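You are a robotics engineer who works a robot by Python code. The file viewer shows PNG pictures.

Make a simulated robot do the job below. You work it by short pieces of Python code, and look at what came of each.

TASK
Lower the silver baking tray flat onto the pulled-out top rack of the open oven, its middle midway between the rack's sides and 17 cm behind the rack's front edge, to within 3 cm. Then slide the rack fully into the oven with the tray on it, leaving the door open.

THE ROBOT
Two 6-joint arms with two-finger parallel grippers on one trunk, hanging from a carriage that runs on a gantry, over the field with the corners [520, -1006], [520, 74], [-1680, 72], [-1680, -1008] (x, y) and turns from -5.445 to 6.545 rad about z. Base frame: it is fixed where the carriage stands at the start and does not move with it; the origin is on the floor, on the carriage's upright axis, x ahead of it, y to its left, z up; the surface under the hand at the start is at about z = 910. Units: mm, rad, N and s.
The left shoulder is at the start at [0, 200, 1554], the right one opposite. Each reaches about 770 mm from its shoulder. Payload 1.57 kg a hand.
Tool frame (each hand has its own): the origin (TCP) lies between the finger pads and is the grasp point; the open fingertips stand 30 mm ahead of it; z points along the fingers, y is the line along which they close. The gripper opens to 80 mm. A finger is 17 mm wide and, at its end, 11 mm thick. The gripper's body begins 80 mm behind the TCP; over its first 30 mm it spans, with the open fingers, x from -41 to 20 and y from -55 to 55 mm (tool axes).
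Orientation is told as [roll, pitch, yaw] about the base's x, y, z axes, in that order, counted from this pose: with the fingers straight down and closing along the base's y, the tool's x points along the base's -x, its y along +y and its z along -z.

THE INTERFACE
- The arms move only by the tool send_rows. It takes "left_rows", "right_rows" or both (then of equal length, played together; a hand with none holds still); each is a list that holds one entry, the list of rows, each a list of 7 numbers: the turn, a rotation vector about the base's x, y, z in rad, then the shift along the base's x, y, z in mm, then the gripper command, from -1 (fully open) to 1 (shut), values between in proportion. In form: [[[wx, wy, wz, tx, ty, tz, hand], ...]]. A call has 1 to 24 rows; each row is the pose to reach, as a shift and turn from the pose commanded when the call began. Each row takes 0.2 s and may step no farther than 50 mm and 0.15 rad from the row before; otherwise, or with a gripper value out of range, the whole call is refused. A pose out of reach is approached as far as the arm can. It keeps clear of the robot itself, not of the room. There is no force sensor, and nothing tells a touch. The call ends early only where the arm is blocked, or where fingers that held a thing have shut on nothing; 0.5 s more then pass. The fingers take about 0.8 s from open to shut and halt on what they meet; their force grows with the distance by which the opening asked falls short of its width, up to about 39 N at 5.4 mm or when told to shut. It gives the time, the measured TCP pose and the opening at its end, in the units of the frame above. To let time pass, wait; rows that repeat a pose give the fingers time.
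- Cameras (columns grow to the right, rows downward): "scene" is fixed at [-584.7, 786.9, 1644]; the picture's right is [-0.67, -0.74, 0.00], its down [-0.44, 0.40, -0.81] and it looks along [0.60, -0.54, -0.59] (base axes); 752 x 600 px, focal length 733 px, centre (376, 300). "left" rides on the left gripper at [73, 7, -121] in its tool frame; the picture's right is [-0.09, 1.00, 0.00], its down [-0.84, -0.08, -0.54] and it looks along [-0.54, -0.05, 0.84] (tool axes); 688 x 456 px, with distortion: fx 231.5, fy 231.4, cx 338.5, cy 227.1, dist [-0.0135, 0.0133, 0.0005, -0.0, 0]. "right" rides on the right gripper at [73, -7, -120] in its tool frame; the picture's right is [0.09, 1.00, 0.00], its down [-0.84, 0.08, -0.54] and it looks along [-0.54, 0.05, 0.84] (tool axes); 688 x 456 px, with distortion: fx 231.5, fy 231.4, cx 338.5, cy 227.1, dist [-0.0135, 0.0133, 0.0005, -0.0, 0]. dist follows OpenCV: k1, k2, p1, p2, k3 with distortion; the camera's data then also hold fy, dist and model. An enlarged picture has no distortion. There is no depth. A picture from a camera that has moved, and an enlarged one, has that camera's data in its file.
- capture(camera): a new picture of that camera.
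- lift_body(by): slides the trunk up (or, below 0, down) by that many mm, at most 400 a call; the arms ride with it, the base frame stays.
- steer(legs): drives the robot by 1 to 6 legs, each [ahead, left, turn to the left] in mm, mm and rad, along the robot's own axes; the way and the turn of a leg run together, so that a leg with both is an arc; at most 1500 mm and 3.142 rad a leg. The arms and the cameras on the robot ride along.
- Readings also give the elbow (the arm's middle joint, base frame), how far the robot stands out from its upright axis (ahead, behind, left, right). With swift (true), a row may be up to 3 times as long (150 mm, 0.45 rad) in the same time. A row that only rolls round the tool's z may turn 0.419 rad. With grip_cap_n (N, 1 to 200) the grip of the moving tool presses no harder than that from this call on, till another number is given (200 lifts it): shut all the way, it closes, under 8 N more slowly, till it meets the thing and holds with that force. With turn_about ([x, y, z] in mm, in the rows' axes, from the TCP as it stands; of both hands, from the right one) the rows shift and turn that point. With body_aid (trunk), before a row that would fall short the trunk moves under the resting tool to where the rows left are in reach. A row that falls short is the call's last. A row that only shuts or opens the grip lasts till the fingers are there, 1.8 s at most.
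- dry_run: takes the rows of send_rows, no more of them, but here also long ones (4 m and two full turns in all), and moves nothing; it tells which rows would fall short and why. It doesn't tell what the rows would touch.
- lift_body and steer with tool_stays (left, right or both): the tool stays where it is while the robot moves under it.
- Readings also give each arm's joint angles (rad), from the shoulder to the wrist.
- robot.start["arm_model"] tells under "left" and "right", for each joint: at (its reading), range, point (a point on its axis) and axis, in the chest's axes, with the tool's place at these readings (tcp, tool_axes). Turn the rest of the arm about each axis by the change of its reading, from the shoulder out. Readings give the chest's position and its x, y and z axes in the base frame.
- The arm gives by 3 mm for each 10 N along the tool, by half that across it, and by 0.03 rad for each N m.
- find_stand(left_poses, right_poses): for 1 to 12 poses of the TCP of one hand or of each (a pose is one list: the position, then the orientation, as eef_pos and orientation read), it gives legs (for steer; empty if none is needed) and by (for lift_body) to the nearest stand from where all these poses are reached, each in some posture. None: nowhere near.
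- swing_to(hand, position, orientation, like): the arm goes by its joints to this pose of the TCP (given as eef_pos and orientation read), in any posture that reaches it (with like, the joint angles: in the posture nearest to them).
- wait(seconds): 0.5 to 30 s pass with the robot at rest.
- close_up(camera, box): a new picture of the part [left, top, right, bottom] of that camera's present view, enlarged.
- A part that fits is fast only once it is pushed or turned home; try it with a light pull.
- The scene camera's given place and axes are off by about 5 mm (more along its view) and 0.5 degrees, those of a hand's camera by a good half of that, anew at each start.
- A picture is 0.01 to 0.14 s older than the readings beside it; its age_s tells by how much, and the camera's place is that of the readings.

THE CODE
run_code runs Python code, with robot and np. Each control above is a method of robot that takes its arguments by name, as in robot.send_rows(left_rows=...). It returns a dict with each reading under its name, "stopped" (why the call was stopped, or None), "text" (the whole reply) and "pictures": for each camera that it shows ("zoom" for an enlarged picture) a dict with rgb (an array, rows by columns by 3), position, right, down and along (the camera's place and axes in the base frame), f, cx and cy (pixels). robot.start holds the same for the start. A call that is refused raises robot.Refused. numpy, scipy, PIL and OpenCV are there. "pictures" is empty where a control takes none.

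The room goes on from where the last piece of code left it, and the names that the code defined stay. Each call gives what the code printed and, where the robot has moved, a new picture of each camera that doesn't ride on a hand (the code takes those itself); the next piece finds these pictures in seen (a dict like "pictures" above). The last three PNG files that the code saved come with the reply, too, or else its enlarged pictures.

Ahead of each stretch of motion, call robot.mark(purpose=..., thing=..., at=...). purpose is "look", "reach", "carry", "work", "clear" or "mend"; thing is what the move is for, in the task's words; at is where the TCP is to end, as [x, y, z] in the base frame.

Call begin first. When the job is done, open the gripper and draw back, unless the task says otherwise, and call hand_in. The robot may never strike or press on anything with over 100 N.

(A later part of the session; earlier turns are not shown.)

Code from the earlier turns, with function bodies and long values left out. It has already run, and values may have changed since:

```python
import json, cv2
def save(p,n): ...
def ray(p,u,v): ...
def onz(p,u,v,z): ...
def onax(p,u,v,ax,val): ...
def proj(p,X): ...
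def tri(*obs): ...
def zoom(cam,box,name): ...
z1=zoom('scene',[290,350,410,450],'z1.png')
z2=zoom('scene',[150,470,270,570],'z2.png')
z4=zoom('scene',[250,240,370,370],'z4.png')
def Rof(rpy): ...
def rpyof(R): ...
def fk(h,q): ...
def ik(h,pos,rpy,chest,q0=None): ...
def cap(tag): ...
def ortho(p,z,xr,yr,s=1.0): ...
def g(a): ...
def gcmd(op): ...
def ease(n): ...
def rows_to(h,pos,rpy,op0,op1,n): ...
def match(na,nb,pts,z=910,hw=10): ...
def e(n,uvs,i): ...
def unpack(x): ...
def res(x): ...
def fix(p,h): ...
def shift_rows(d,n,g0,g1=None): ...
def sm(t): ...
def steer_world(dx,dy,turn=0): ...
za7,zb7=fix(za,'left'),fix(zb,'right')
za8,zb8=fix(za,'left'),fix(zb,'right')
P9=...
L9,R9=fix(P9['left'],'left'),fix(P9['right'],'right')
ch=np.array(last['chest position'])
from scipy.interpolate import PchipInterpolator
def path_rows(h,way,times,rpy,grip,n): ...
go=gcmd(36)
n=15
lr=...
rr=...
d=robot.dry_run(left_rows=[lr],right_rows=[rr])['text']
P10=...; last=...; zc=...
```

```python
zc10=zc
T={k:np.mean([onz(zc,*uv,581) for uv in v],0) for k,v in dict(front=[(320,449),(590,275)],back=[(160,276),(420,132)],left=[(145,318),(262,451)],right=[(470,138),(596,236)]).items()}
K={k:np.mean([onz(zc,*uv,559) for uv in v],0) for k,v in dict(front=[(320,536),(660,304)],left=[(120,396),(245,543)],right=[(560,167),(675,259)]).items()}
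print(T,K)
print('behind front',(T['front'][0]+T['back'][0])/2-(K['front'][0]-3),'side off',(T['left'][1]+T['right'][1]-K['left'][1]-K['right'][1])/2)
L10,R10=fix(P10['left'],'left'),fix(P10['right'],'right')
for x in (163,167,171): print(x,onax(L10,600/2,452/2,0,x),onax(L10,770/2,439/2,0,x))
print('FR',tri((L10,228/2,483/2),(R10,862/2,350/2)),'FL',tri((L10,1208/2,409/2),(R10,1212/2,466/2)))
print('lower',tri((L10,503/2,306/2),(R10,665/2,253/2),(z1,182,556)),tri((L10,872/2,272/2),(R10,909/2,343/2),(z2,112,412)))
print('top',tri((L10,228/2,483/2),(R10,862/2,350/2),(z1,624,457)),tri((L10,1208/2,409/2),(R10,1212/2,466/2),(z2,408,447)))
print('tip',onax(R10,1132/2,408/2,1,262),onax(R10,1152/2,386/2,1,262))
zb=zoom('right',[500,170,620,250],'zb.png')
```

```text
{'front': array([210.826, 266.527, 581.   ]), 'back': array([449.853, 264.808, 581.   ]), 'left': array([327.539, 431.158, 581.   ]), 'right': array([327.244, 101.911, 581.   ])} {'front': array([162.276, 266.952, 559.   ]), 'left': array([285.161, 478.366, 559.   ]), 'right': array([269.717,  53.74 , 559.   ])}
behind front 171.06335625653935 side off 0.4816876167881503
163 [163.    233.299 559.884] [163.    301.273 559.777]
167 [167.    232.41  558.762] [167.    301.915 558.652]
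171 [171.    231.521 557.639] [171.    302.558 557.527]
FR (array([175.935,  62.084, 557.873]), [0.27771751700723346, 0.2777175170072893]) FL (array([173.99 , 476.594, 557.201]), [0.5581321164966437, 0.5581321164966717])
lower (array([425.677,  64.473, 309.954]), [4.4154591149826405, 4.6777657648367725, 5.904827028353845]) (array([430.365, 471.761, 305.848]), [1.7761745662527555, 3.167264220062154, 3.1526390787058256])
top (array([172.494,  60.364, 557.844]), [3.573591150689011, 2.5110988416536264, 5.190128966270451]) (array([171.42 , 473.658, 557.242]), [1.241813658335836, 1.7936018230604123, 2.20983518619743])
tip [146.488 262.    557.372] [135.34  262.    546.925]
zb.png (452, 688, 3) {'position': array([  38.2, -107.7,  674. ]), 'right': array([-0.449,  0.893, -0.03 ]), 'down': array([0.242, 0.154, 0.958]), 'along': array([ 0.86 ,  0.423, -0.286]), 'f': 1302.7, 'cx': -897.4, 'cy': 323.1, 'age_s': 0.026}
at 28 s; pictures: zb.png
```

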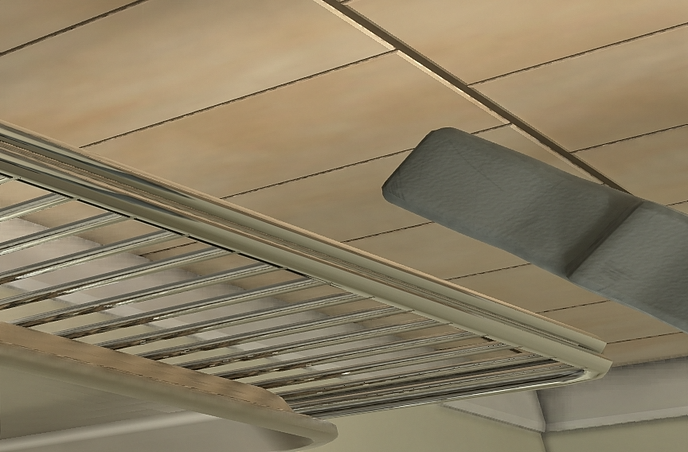

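```python
steps=[6,9,9,12,17,22,25,26,26,26,25,22,18,14,10,6,3];print(sum(steps))
lr=[[0,0,0,float(x),0,0,1] for x in np.cumsum(steps)]
d=robot.dry_run(left_rows=[lr])['text'];print(d)
if 'short' not in d:
    robot.mark(purpose='work',thing='top rack of the oven',at=[396,268,574])
    last=robot.send_rows(left_rows=[lr]);print(last['text'])
    P11=cap('11')
    zc=zoom('scene',[90,270,390,560],'zc.png')
```

```text
276
every row is in reach
clock: 32.1
left_eef_pos: [394.7, 266.3, 571.8]
left_orientation: [0.002, -0.753, 0.001]
left_opening: 0.0
left_joint angles: [0.003, 0.36, 0.0, 0.623, -0.047, -0.23, 0.056]
left_elbow: [62.9, 266.6, 895.2]
right_eef_pos: [157.5, -49.5, 629.2]
right_orientation: [0.04, -0.706, 0.369]
right_opening: 79.3
right_joint angles: [-0.201, -0.499, 0.0, 1.848, 0.257, -0.674, -0.344]
right_elbow: [-192.3, -152.6, 884.0]
left joints allow a turn about the tool's z of: [2.967, -2.967]
trunk travel left (down, up): [-246.0, 390.0]
robot x, y, heading: [-79.4, 74.2, -0.016]
stands out: [495.0, 174.0, 263.0, 274.0]
chest position: [-76.2, 69.1, 1167.6]
chest axes: [[0.9999, -0.0159, -0.0001], [0.0159, 0.9999, 0.0], [0.0001, 0.0, 1.0]]
zc.png (600, 752, 3) {'position': array([-584.7,  786.9, 1644. ]), 'right': array([-0.674, -0.739,  0.   ]), 'down': array([-0.438,  0.399, -0.806]), 'along': array([ 0.595, -0.543, -0.592]), 'f': 1516.7, 'cx': 657.4, 'cy': 62.1, 'age_s': 0.034}
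at 32 s; pictures: scene, left_11.png, right_11.png, zc.png
```

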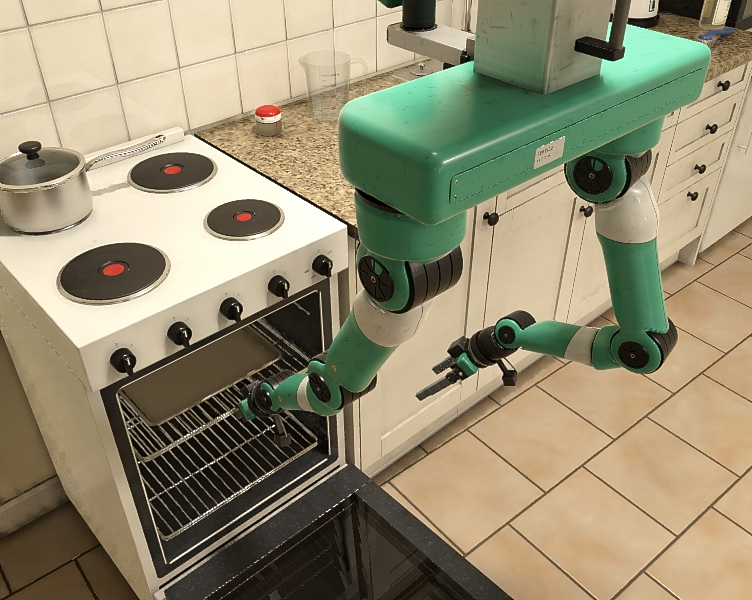

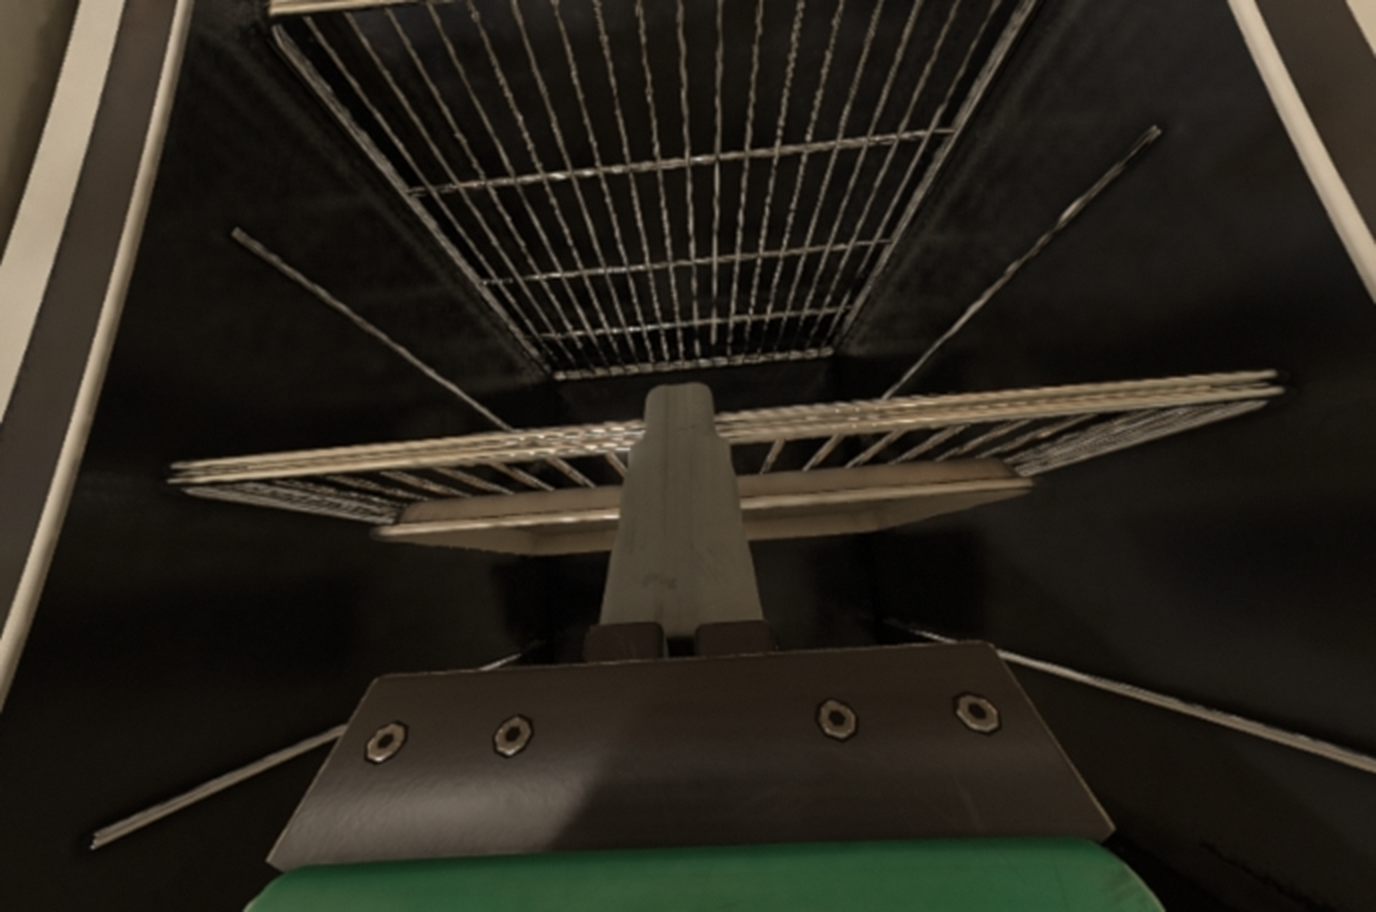

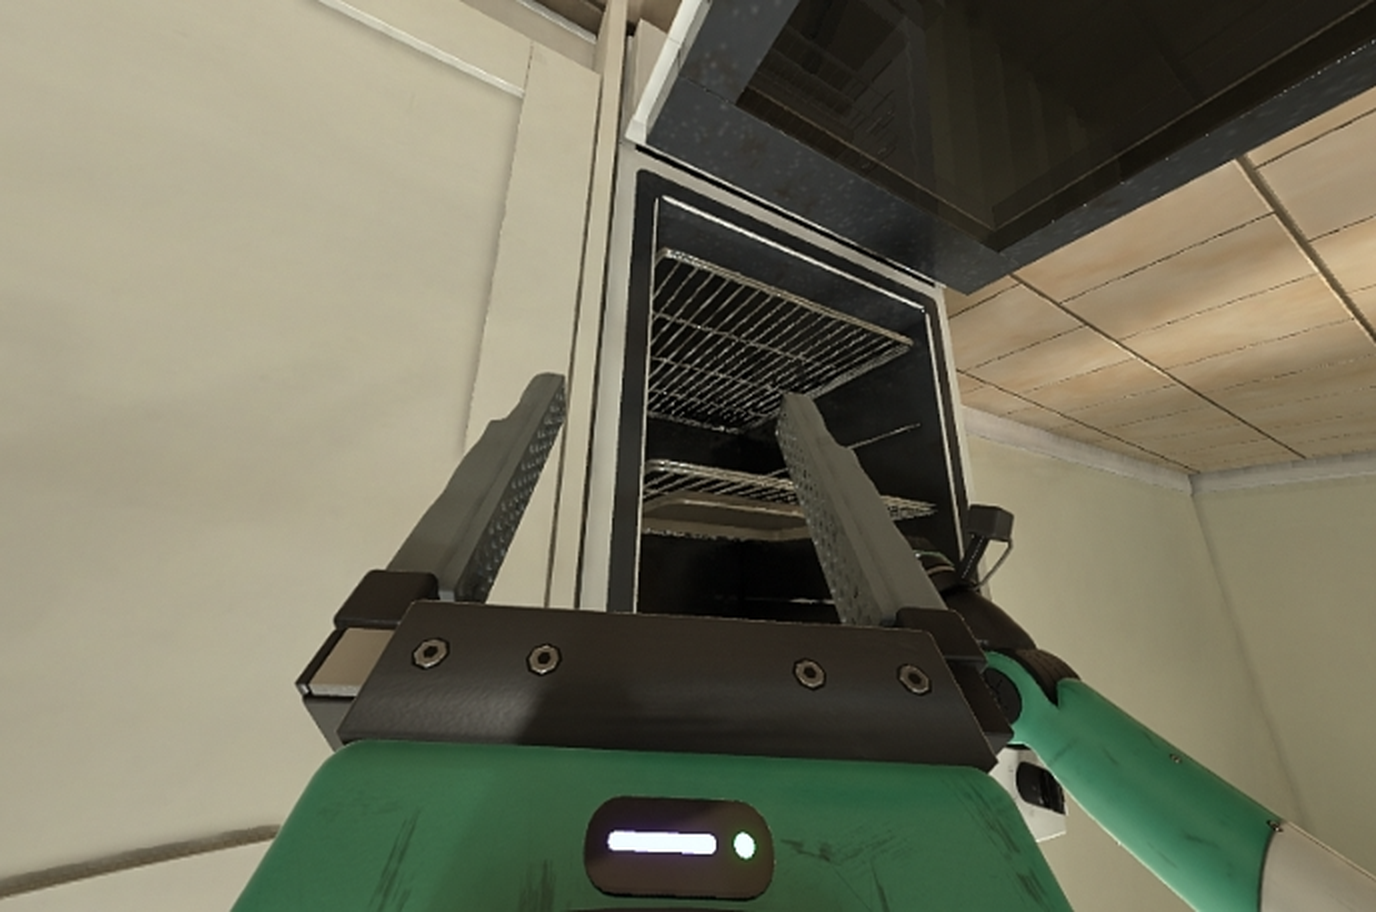

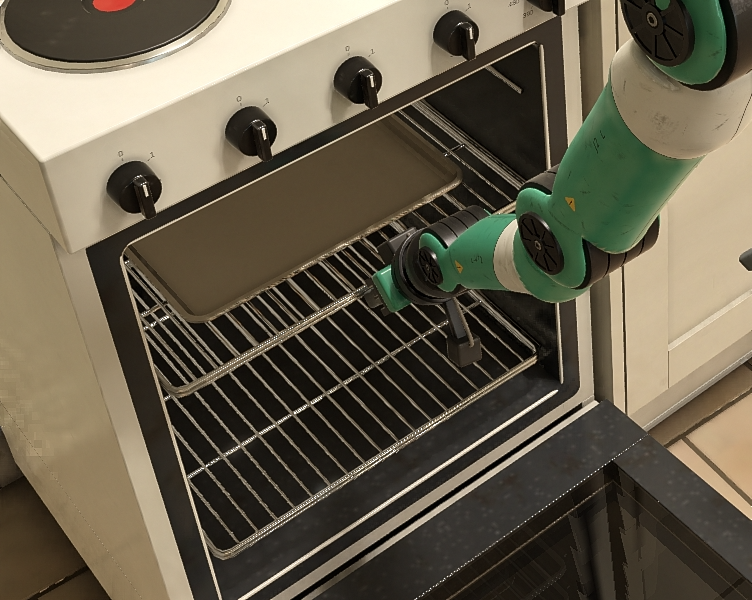

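```python
z7=zoom('scene',[110,430,230,550],'z7.png')
z8=zoom('right',[300,105,490,275],'z8.png')
print('top FL',onz(zc,181,391,558),'was',onz(z2,408,447,558))
y=onz(z2,408,447,558)[1]
print('lower FL',onax(z2,112,412,1,y))
y=onz(z1,624,457,558);print(y,onax(z1,182,556,1,y[1]))
```

```text
z7.png (600, 752, 3) {'position': array([-584.7,  786.9, 1644. ]), 'right': array([-0.674, -0.739,  0.   ]), 'down': array([-0.438,  0.399, -0.806]), 'along': array([ 0.595, -0.543, -0.592]), 'f': 3665.2, 'cx': 1406.0, 'cy': -650.0, 'age_s': 0.034}
z8.png (452, 688, 3) {'position': array([  38.2, -107.7,  674. ]), 'right': array([-0.449,  0.893, -0.03 ]), 'down': array([0.243, 0.155, 0.958]), 'along': array([ 0.86 ,  0.422, -0.286]), 'f': 613.5, 'cx': 193.6, 'cy': 325.0, 'age_s': 0.029}
top FL [423.352 469.443 558.   ] was [168.212 474.388 558.   ]
lower FL [418.196 474.388 316.761]
[166.767  59.531 558.   ] [424.255  59.531 303.109]
at 32 s; pictures: z7.png, z8.png
```

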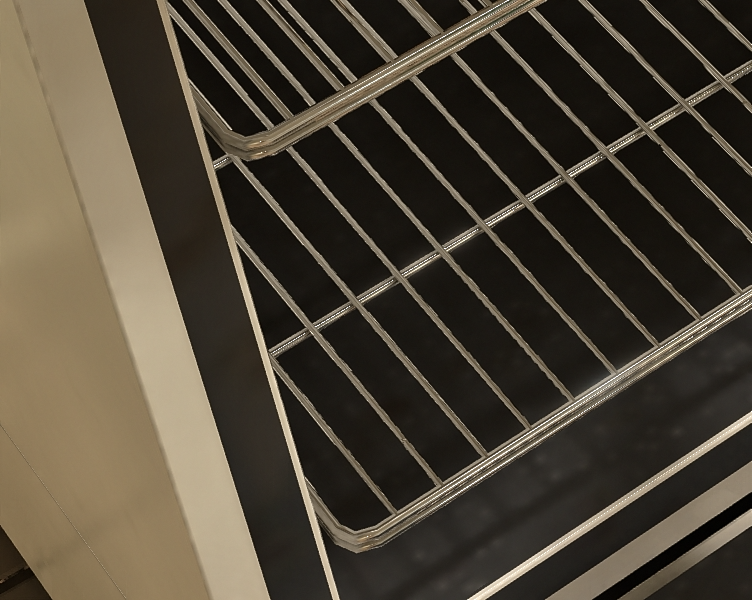

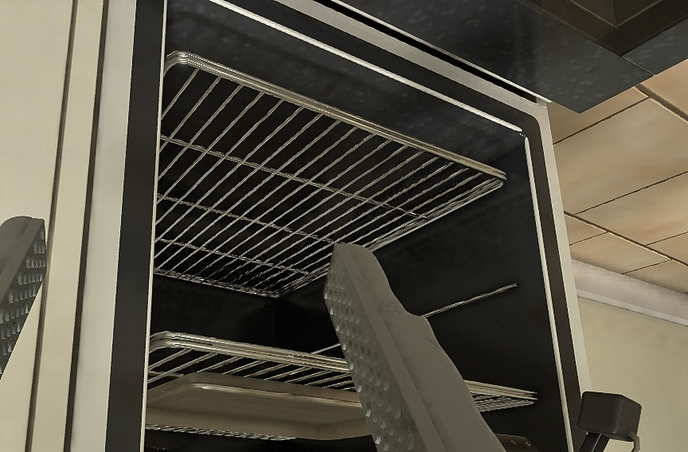

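```python
z8f=fix(z8,'right')
print('R cam, far corners',onax(z8f,505,176,1,478),onax(z8f,536,396,1,478))
print('R cam, gasket',onax(z8f,528,160,1,490),onax(z8f,565,400,1,490))
print('R cam near gasket',onax(z8f,164,60,1,45),onax(z8f,148,340,1,45))
print('scene',onax(z7,246,148,1,472),onax(z7,356,541,1,472))
print('scene gasket',onax(z7,206,146,1,486),onax(z7,322,540,1,486))
print(onz(z7,246,148,558))
```

```text
R cam, far corners [434.57  478.    302.496] [431.732 478.    556.304]
R cam, gasket [412.889 490.    289.784] [409.988 490.    562.174]
R cam near gasket [415.441  45.    332.241] [417.781  45.    564.723]
scene [426.48 472.   555.51] [425.045 472.    309.07 ]
scene gasket [427.566 486.    566.436] [423.415 486.    324.579]
[424.167 472.72  558.   ]
at 32 s; pictures: none, as the robot has not moved
```

```python
robot.mark(purpose='work',thing='top rack of the oven',at=[401,267,572])
last=robot.send_rows(left_rows=[[[0,0,0,3,0,0,1],[0,0,0,6,0,0,1]]]);print(last['text'])
z7b=zoom('scene',[110,430,230,550],'z7b.png')
def rack_shift(a,b):
    A=g(ortho(a,558,(408,440),(440,482),.5));B=g(ortho(b,558,(393,455),(425,497),.5))
    m=cv2.matchTemplate(B,A,cv2.TM_CCOEFF_NORMED); _,mx,_,loc=cv2.minMaxLoc(m); return mx,'dx',15-loc[1]/2,'dy',15-loc[0]/2
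print(rack_shift(z7,z7b))
P12=cap('12')
```

```text
clock: 32.9
left_eef_pos: [397.4, 266.8, 570.8]
left_orientation: [0.003, -0.749, 0.001]
left_opening: 0.0
left_joint angles: [0.005, 0.394, 0.0, 0.56, -0.045, -0.206, 0.052]
left_elbow: [73.5, 266.9, 898.4]
right_eef_pos: [156.9, -50.2, 630.0]
right_orientation: [0.04, -0.706, 0.366]
right_opening: 79.3
right_joint angles: [-0.201, -0.499, 0.0, 1.848, 0.257, -0.674, -0.344]
right_elbow: [-192.3, -152.6, 884.0]
left joints allow a turn about the tool's z of: [2.967, -2.967]
trunk travel left (down, up): [-246.0, 390.0]
robot x, y, heading: [-79.5, 74.2, -0.016]
stands out: [498.0, 175.0, 263.0, 274.0]
chest position: [-78.4, 70.0, 1167.7]
chest axes: [[0.9999, -0.0158, -0.001], [0.0158, 0.9999, -0.0001], [0.001, 0.0001, 1.0]]
z7b.png (600, 752, 3) {'position': array([-584.7,  786.9, 1644. ]), 'right': array([-0.674, -0.739,  0.   ]), 'down': array([-0.438,  0.399, -0.806]), 'along': array([ 0.595, -0.543, -0.592]), 'f': 3665.2, 'cx': 1406.0, 'cy': -650.0, 'age_s': 0.052}
(0.9298011660575867, 'dx', 3.0, 'dy', 0.0)
at 33 s; pictures: scene, z7b.png, left_12.png, right_12.png
```

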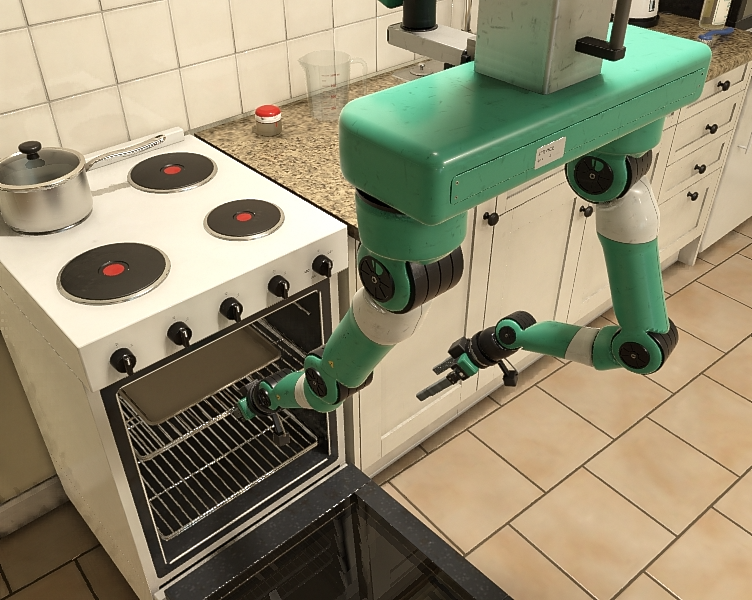

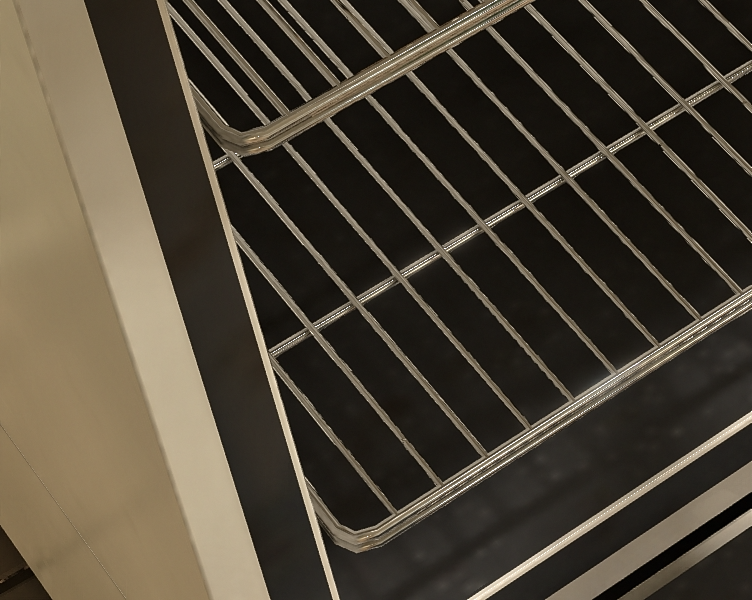

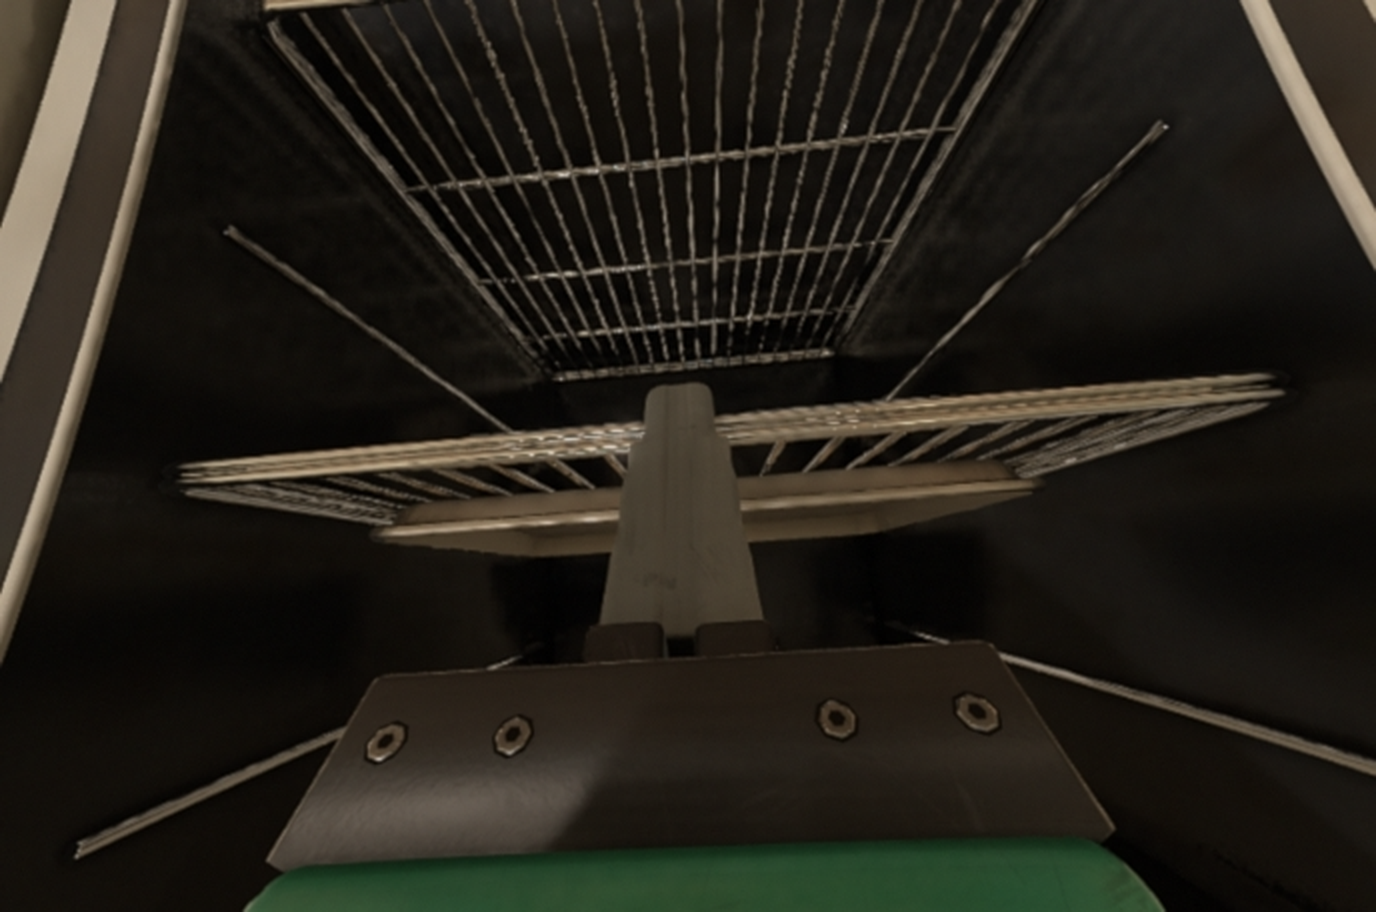

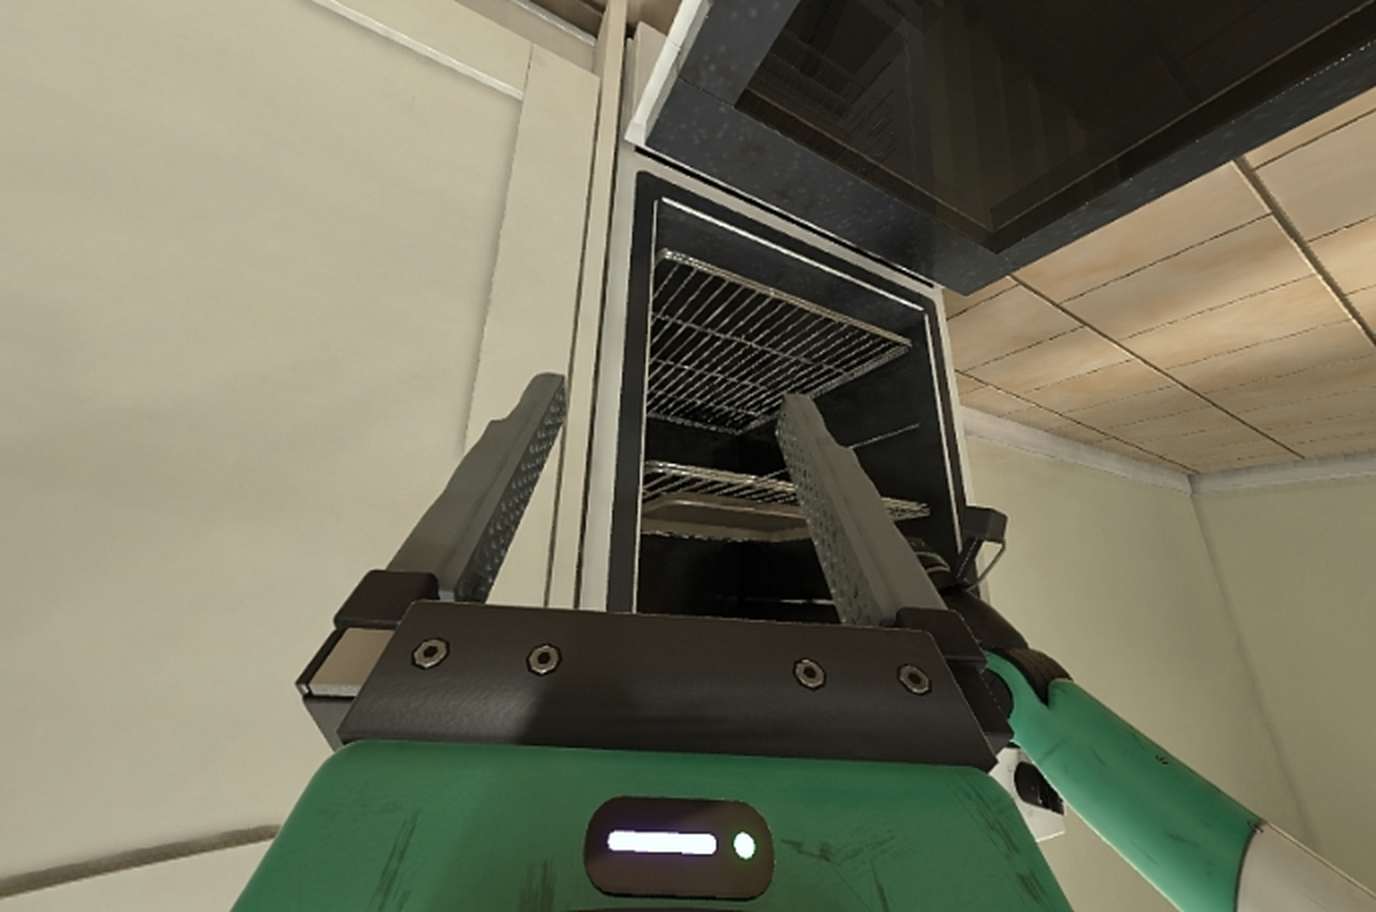

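```python
n=8;tt=np.arange(1,n+1)/n
lr=[[0,0,0,float(-220*sm(t)),0,float(55*sm((t-.15)/.85)),float(1-2*sm((t-.15)/.7))] for t in tt]
d=robot.dry_run(left_rows=[lr])['text'];print(d)
if 'short' not in d:
    robot.mark(purpose='clear',thing='top rack of the oven',at=[179,267,626])
    last=robot.send_rows(left_rows=[lr]);print(last['text'])
    z7c=zoom('scene',[110,430,230,550],'z7c.png');print(rack_shift(z7b,z7c))
    P13=cap('13')
    zc=zoom('scene',[100,290,360,500],'zc.png')
```

```text
every row is in reach
clock: 35.9
left_eef_pos: [181.2, 267.5, 625.8]
left_orientation: [0.001, -0.744, 0.003]
left_opening: 79.9
left_joint angles: [-0.014, -0.499, 0.0, 1.805, -0.042, -0.564, 0.058]
left_elbow: [-189.3, 271.8, 889.0]
right_eef_pos: [157.6, -49.6, 630.1]
right_orientation: [0.041, -0.707, 0.368]
right_opening: 79.3
right_joint angles: [-0.201, -0.499, 0.0, 1.85, 0.257, -0.674, -0.344]
right_elbow: [-192.3, -152.6, 884.0]
left joints allow a turn about the tool's z of: [2.967, -2.967]
trunk travel left (down, up): [-246.0, 390.0]
robot x, y, heading: [-79.5, 74.2, -0.016]
stands out: [286.0, 174.0, 264.0, 274.0]
chest position: [-76.3, 70.1, 1167.4]
chest axes: [[0.9999, -0.0159, 0.0], [0.0159, 0.9999, 0.0], [0.0, 0.0, 1.0]]
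z7c.png (600, 752, 3) {'position': array([-584.7,  786.9, 1644. ]), 'right': array([-0.674, -0.739,  0.   ]), 'down': array([-0.438,  0.399, -0.806]), 'along': array([ 0.595, -0.543, -0.592]), 'f': 3665.2, 'cx': 1406.0, 'cy': -650.0, 'age_s': 0.038}
(0.9709027409553528, 'dx', 0.0, 'dy', 0.0)
zc.png (600, 752, 3) {'position': array([-584.7,  786.9, 1644. ]), 'right': array([-0.674, -0.739,  0.   ]), 'down': array([-0.438,  0.399, -0.806]), 'along': array([ 0.595, -0.543, -0.592]), 'f': 2094.4, 'cx': 793.1, 'cy': 28.6, 'age_s': 0.038}
at 36 s; pictures: scene, left_13.png, right_13.png, zc.png
```

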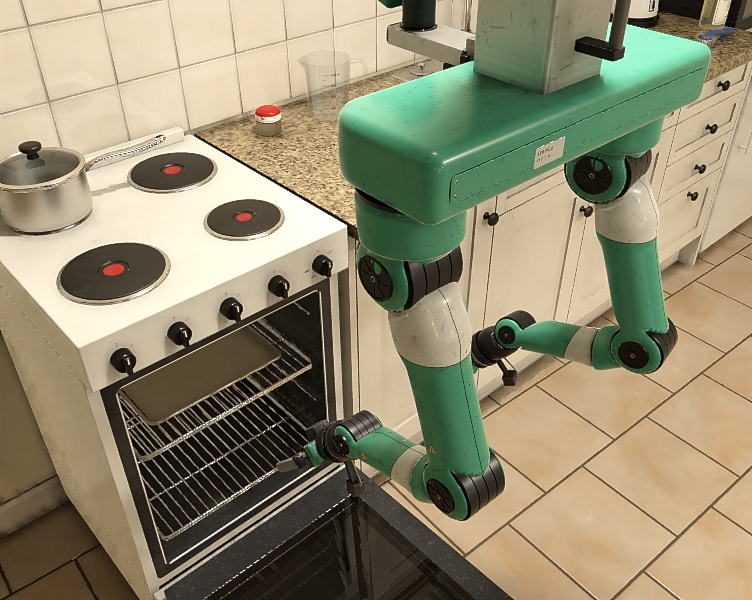

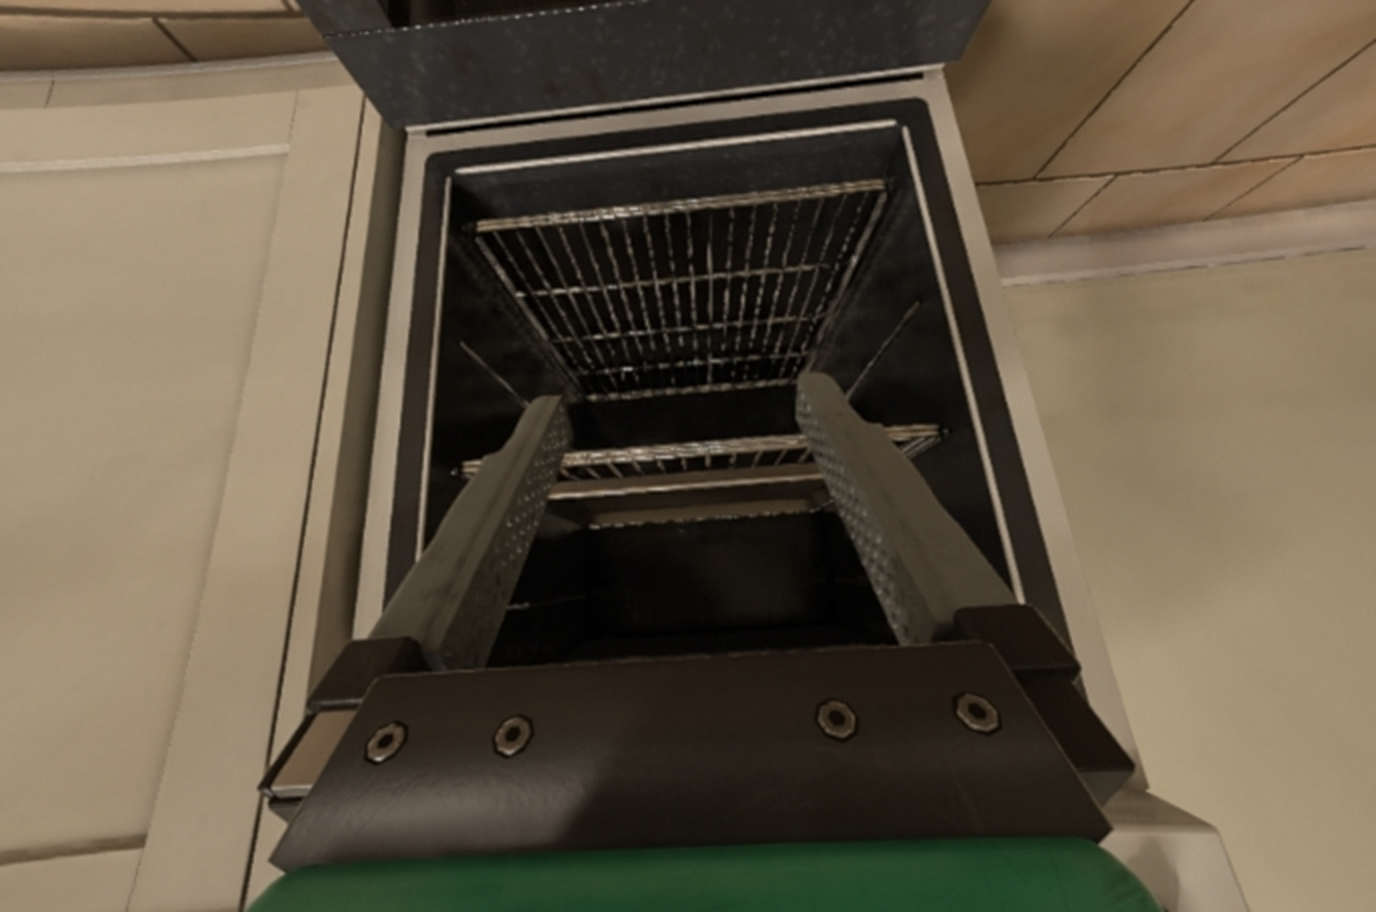

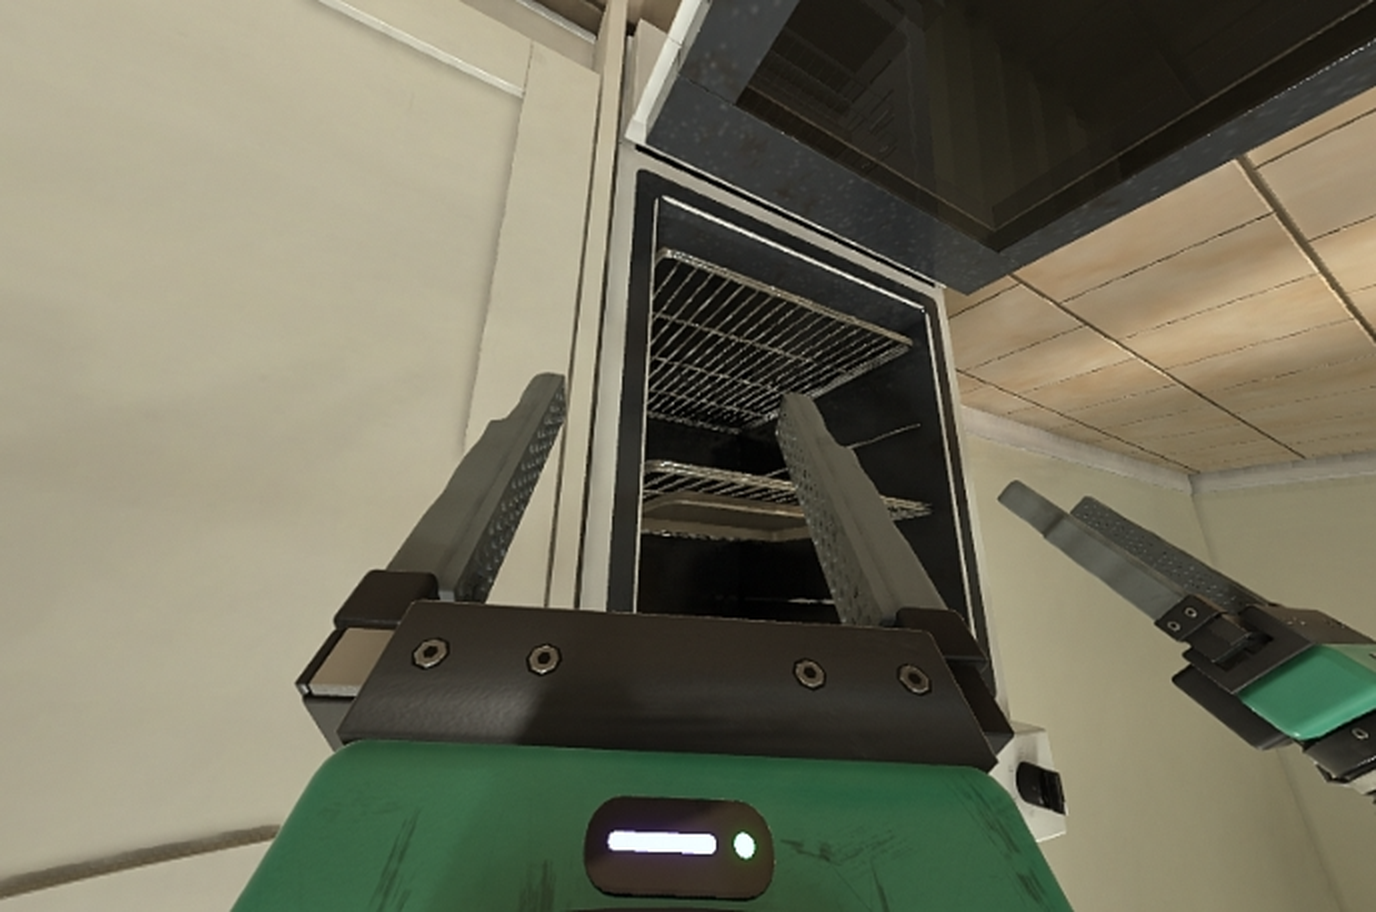

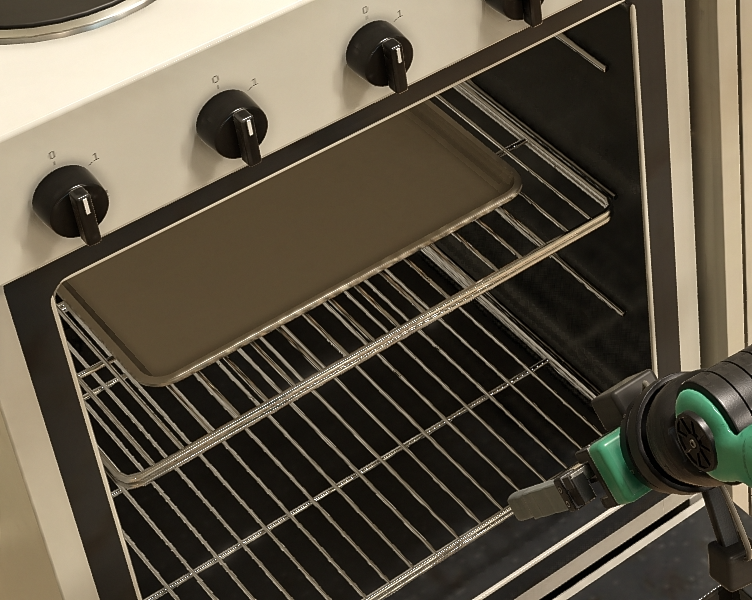

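```python
tf=np.mean([onz(zc,*uv,581) for uv in [(190,375),(500,207)]],0);kf=np.mean([onz(zc,*uv,559) for uv in [(190,452),(580,231)]],0)
print(tf,kf,'middle behind front edge',tf[0]+119.5-(kf[0]-3),'left rim',onz(zc,100,347,581))
```

```text
[464.933 267.426 581.   ] [421.808 260.403 559.   ] middle behind front edge 165.62486418811312 left rim [533.149 433.47  581.   ]
at 36 s; pictures: none, as the robot has not moved
```

Request:
hand_in()

```text
Handed in.
```

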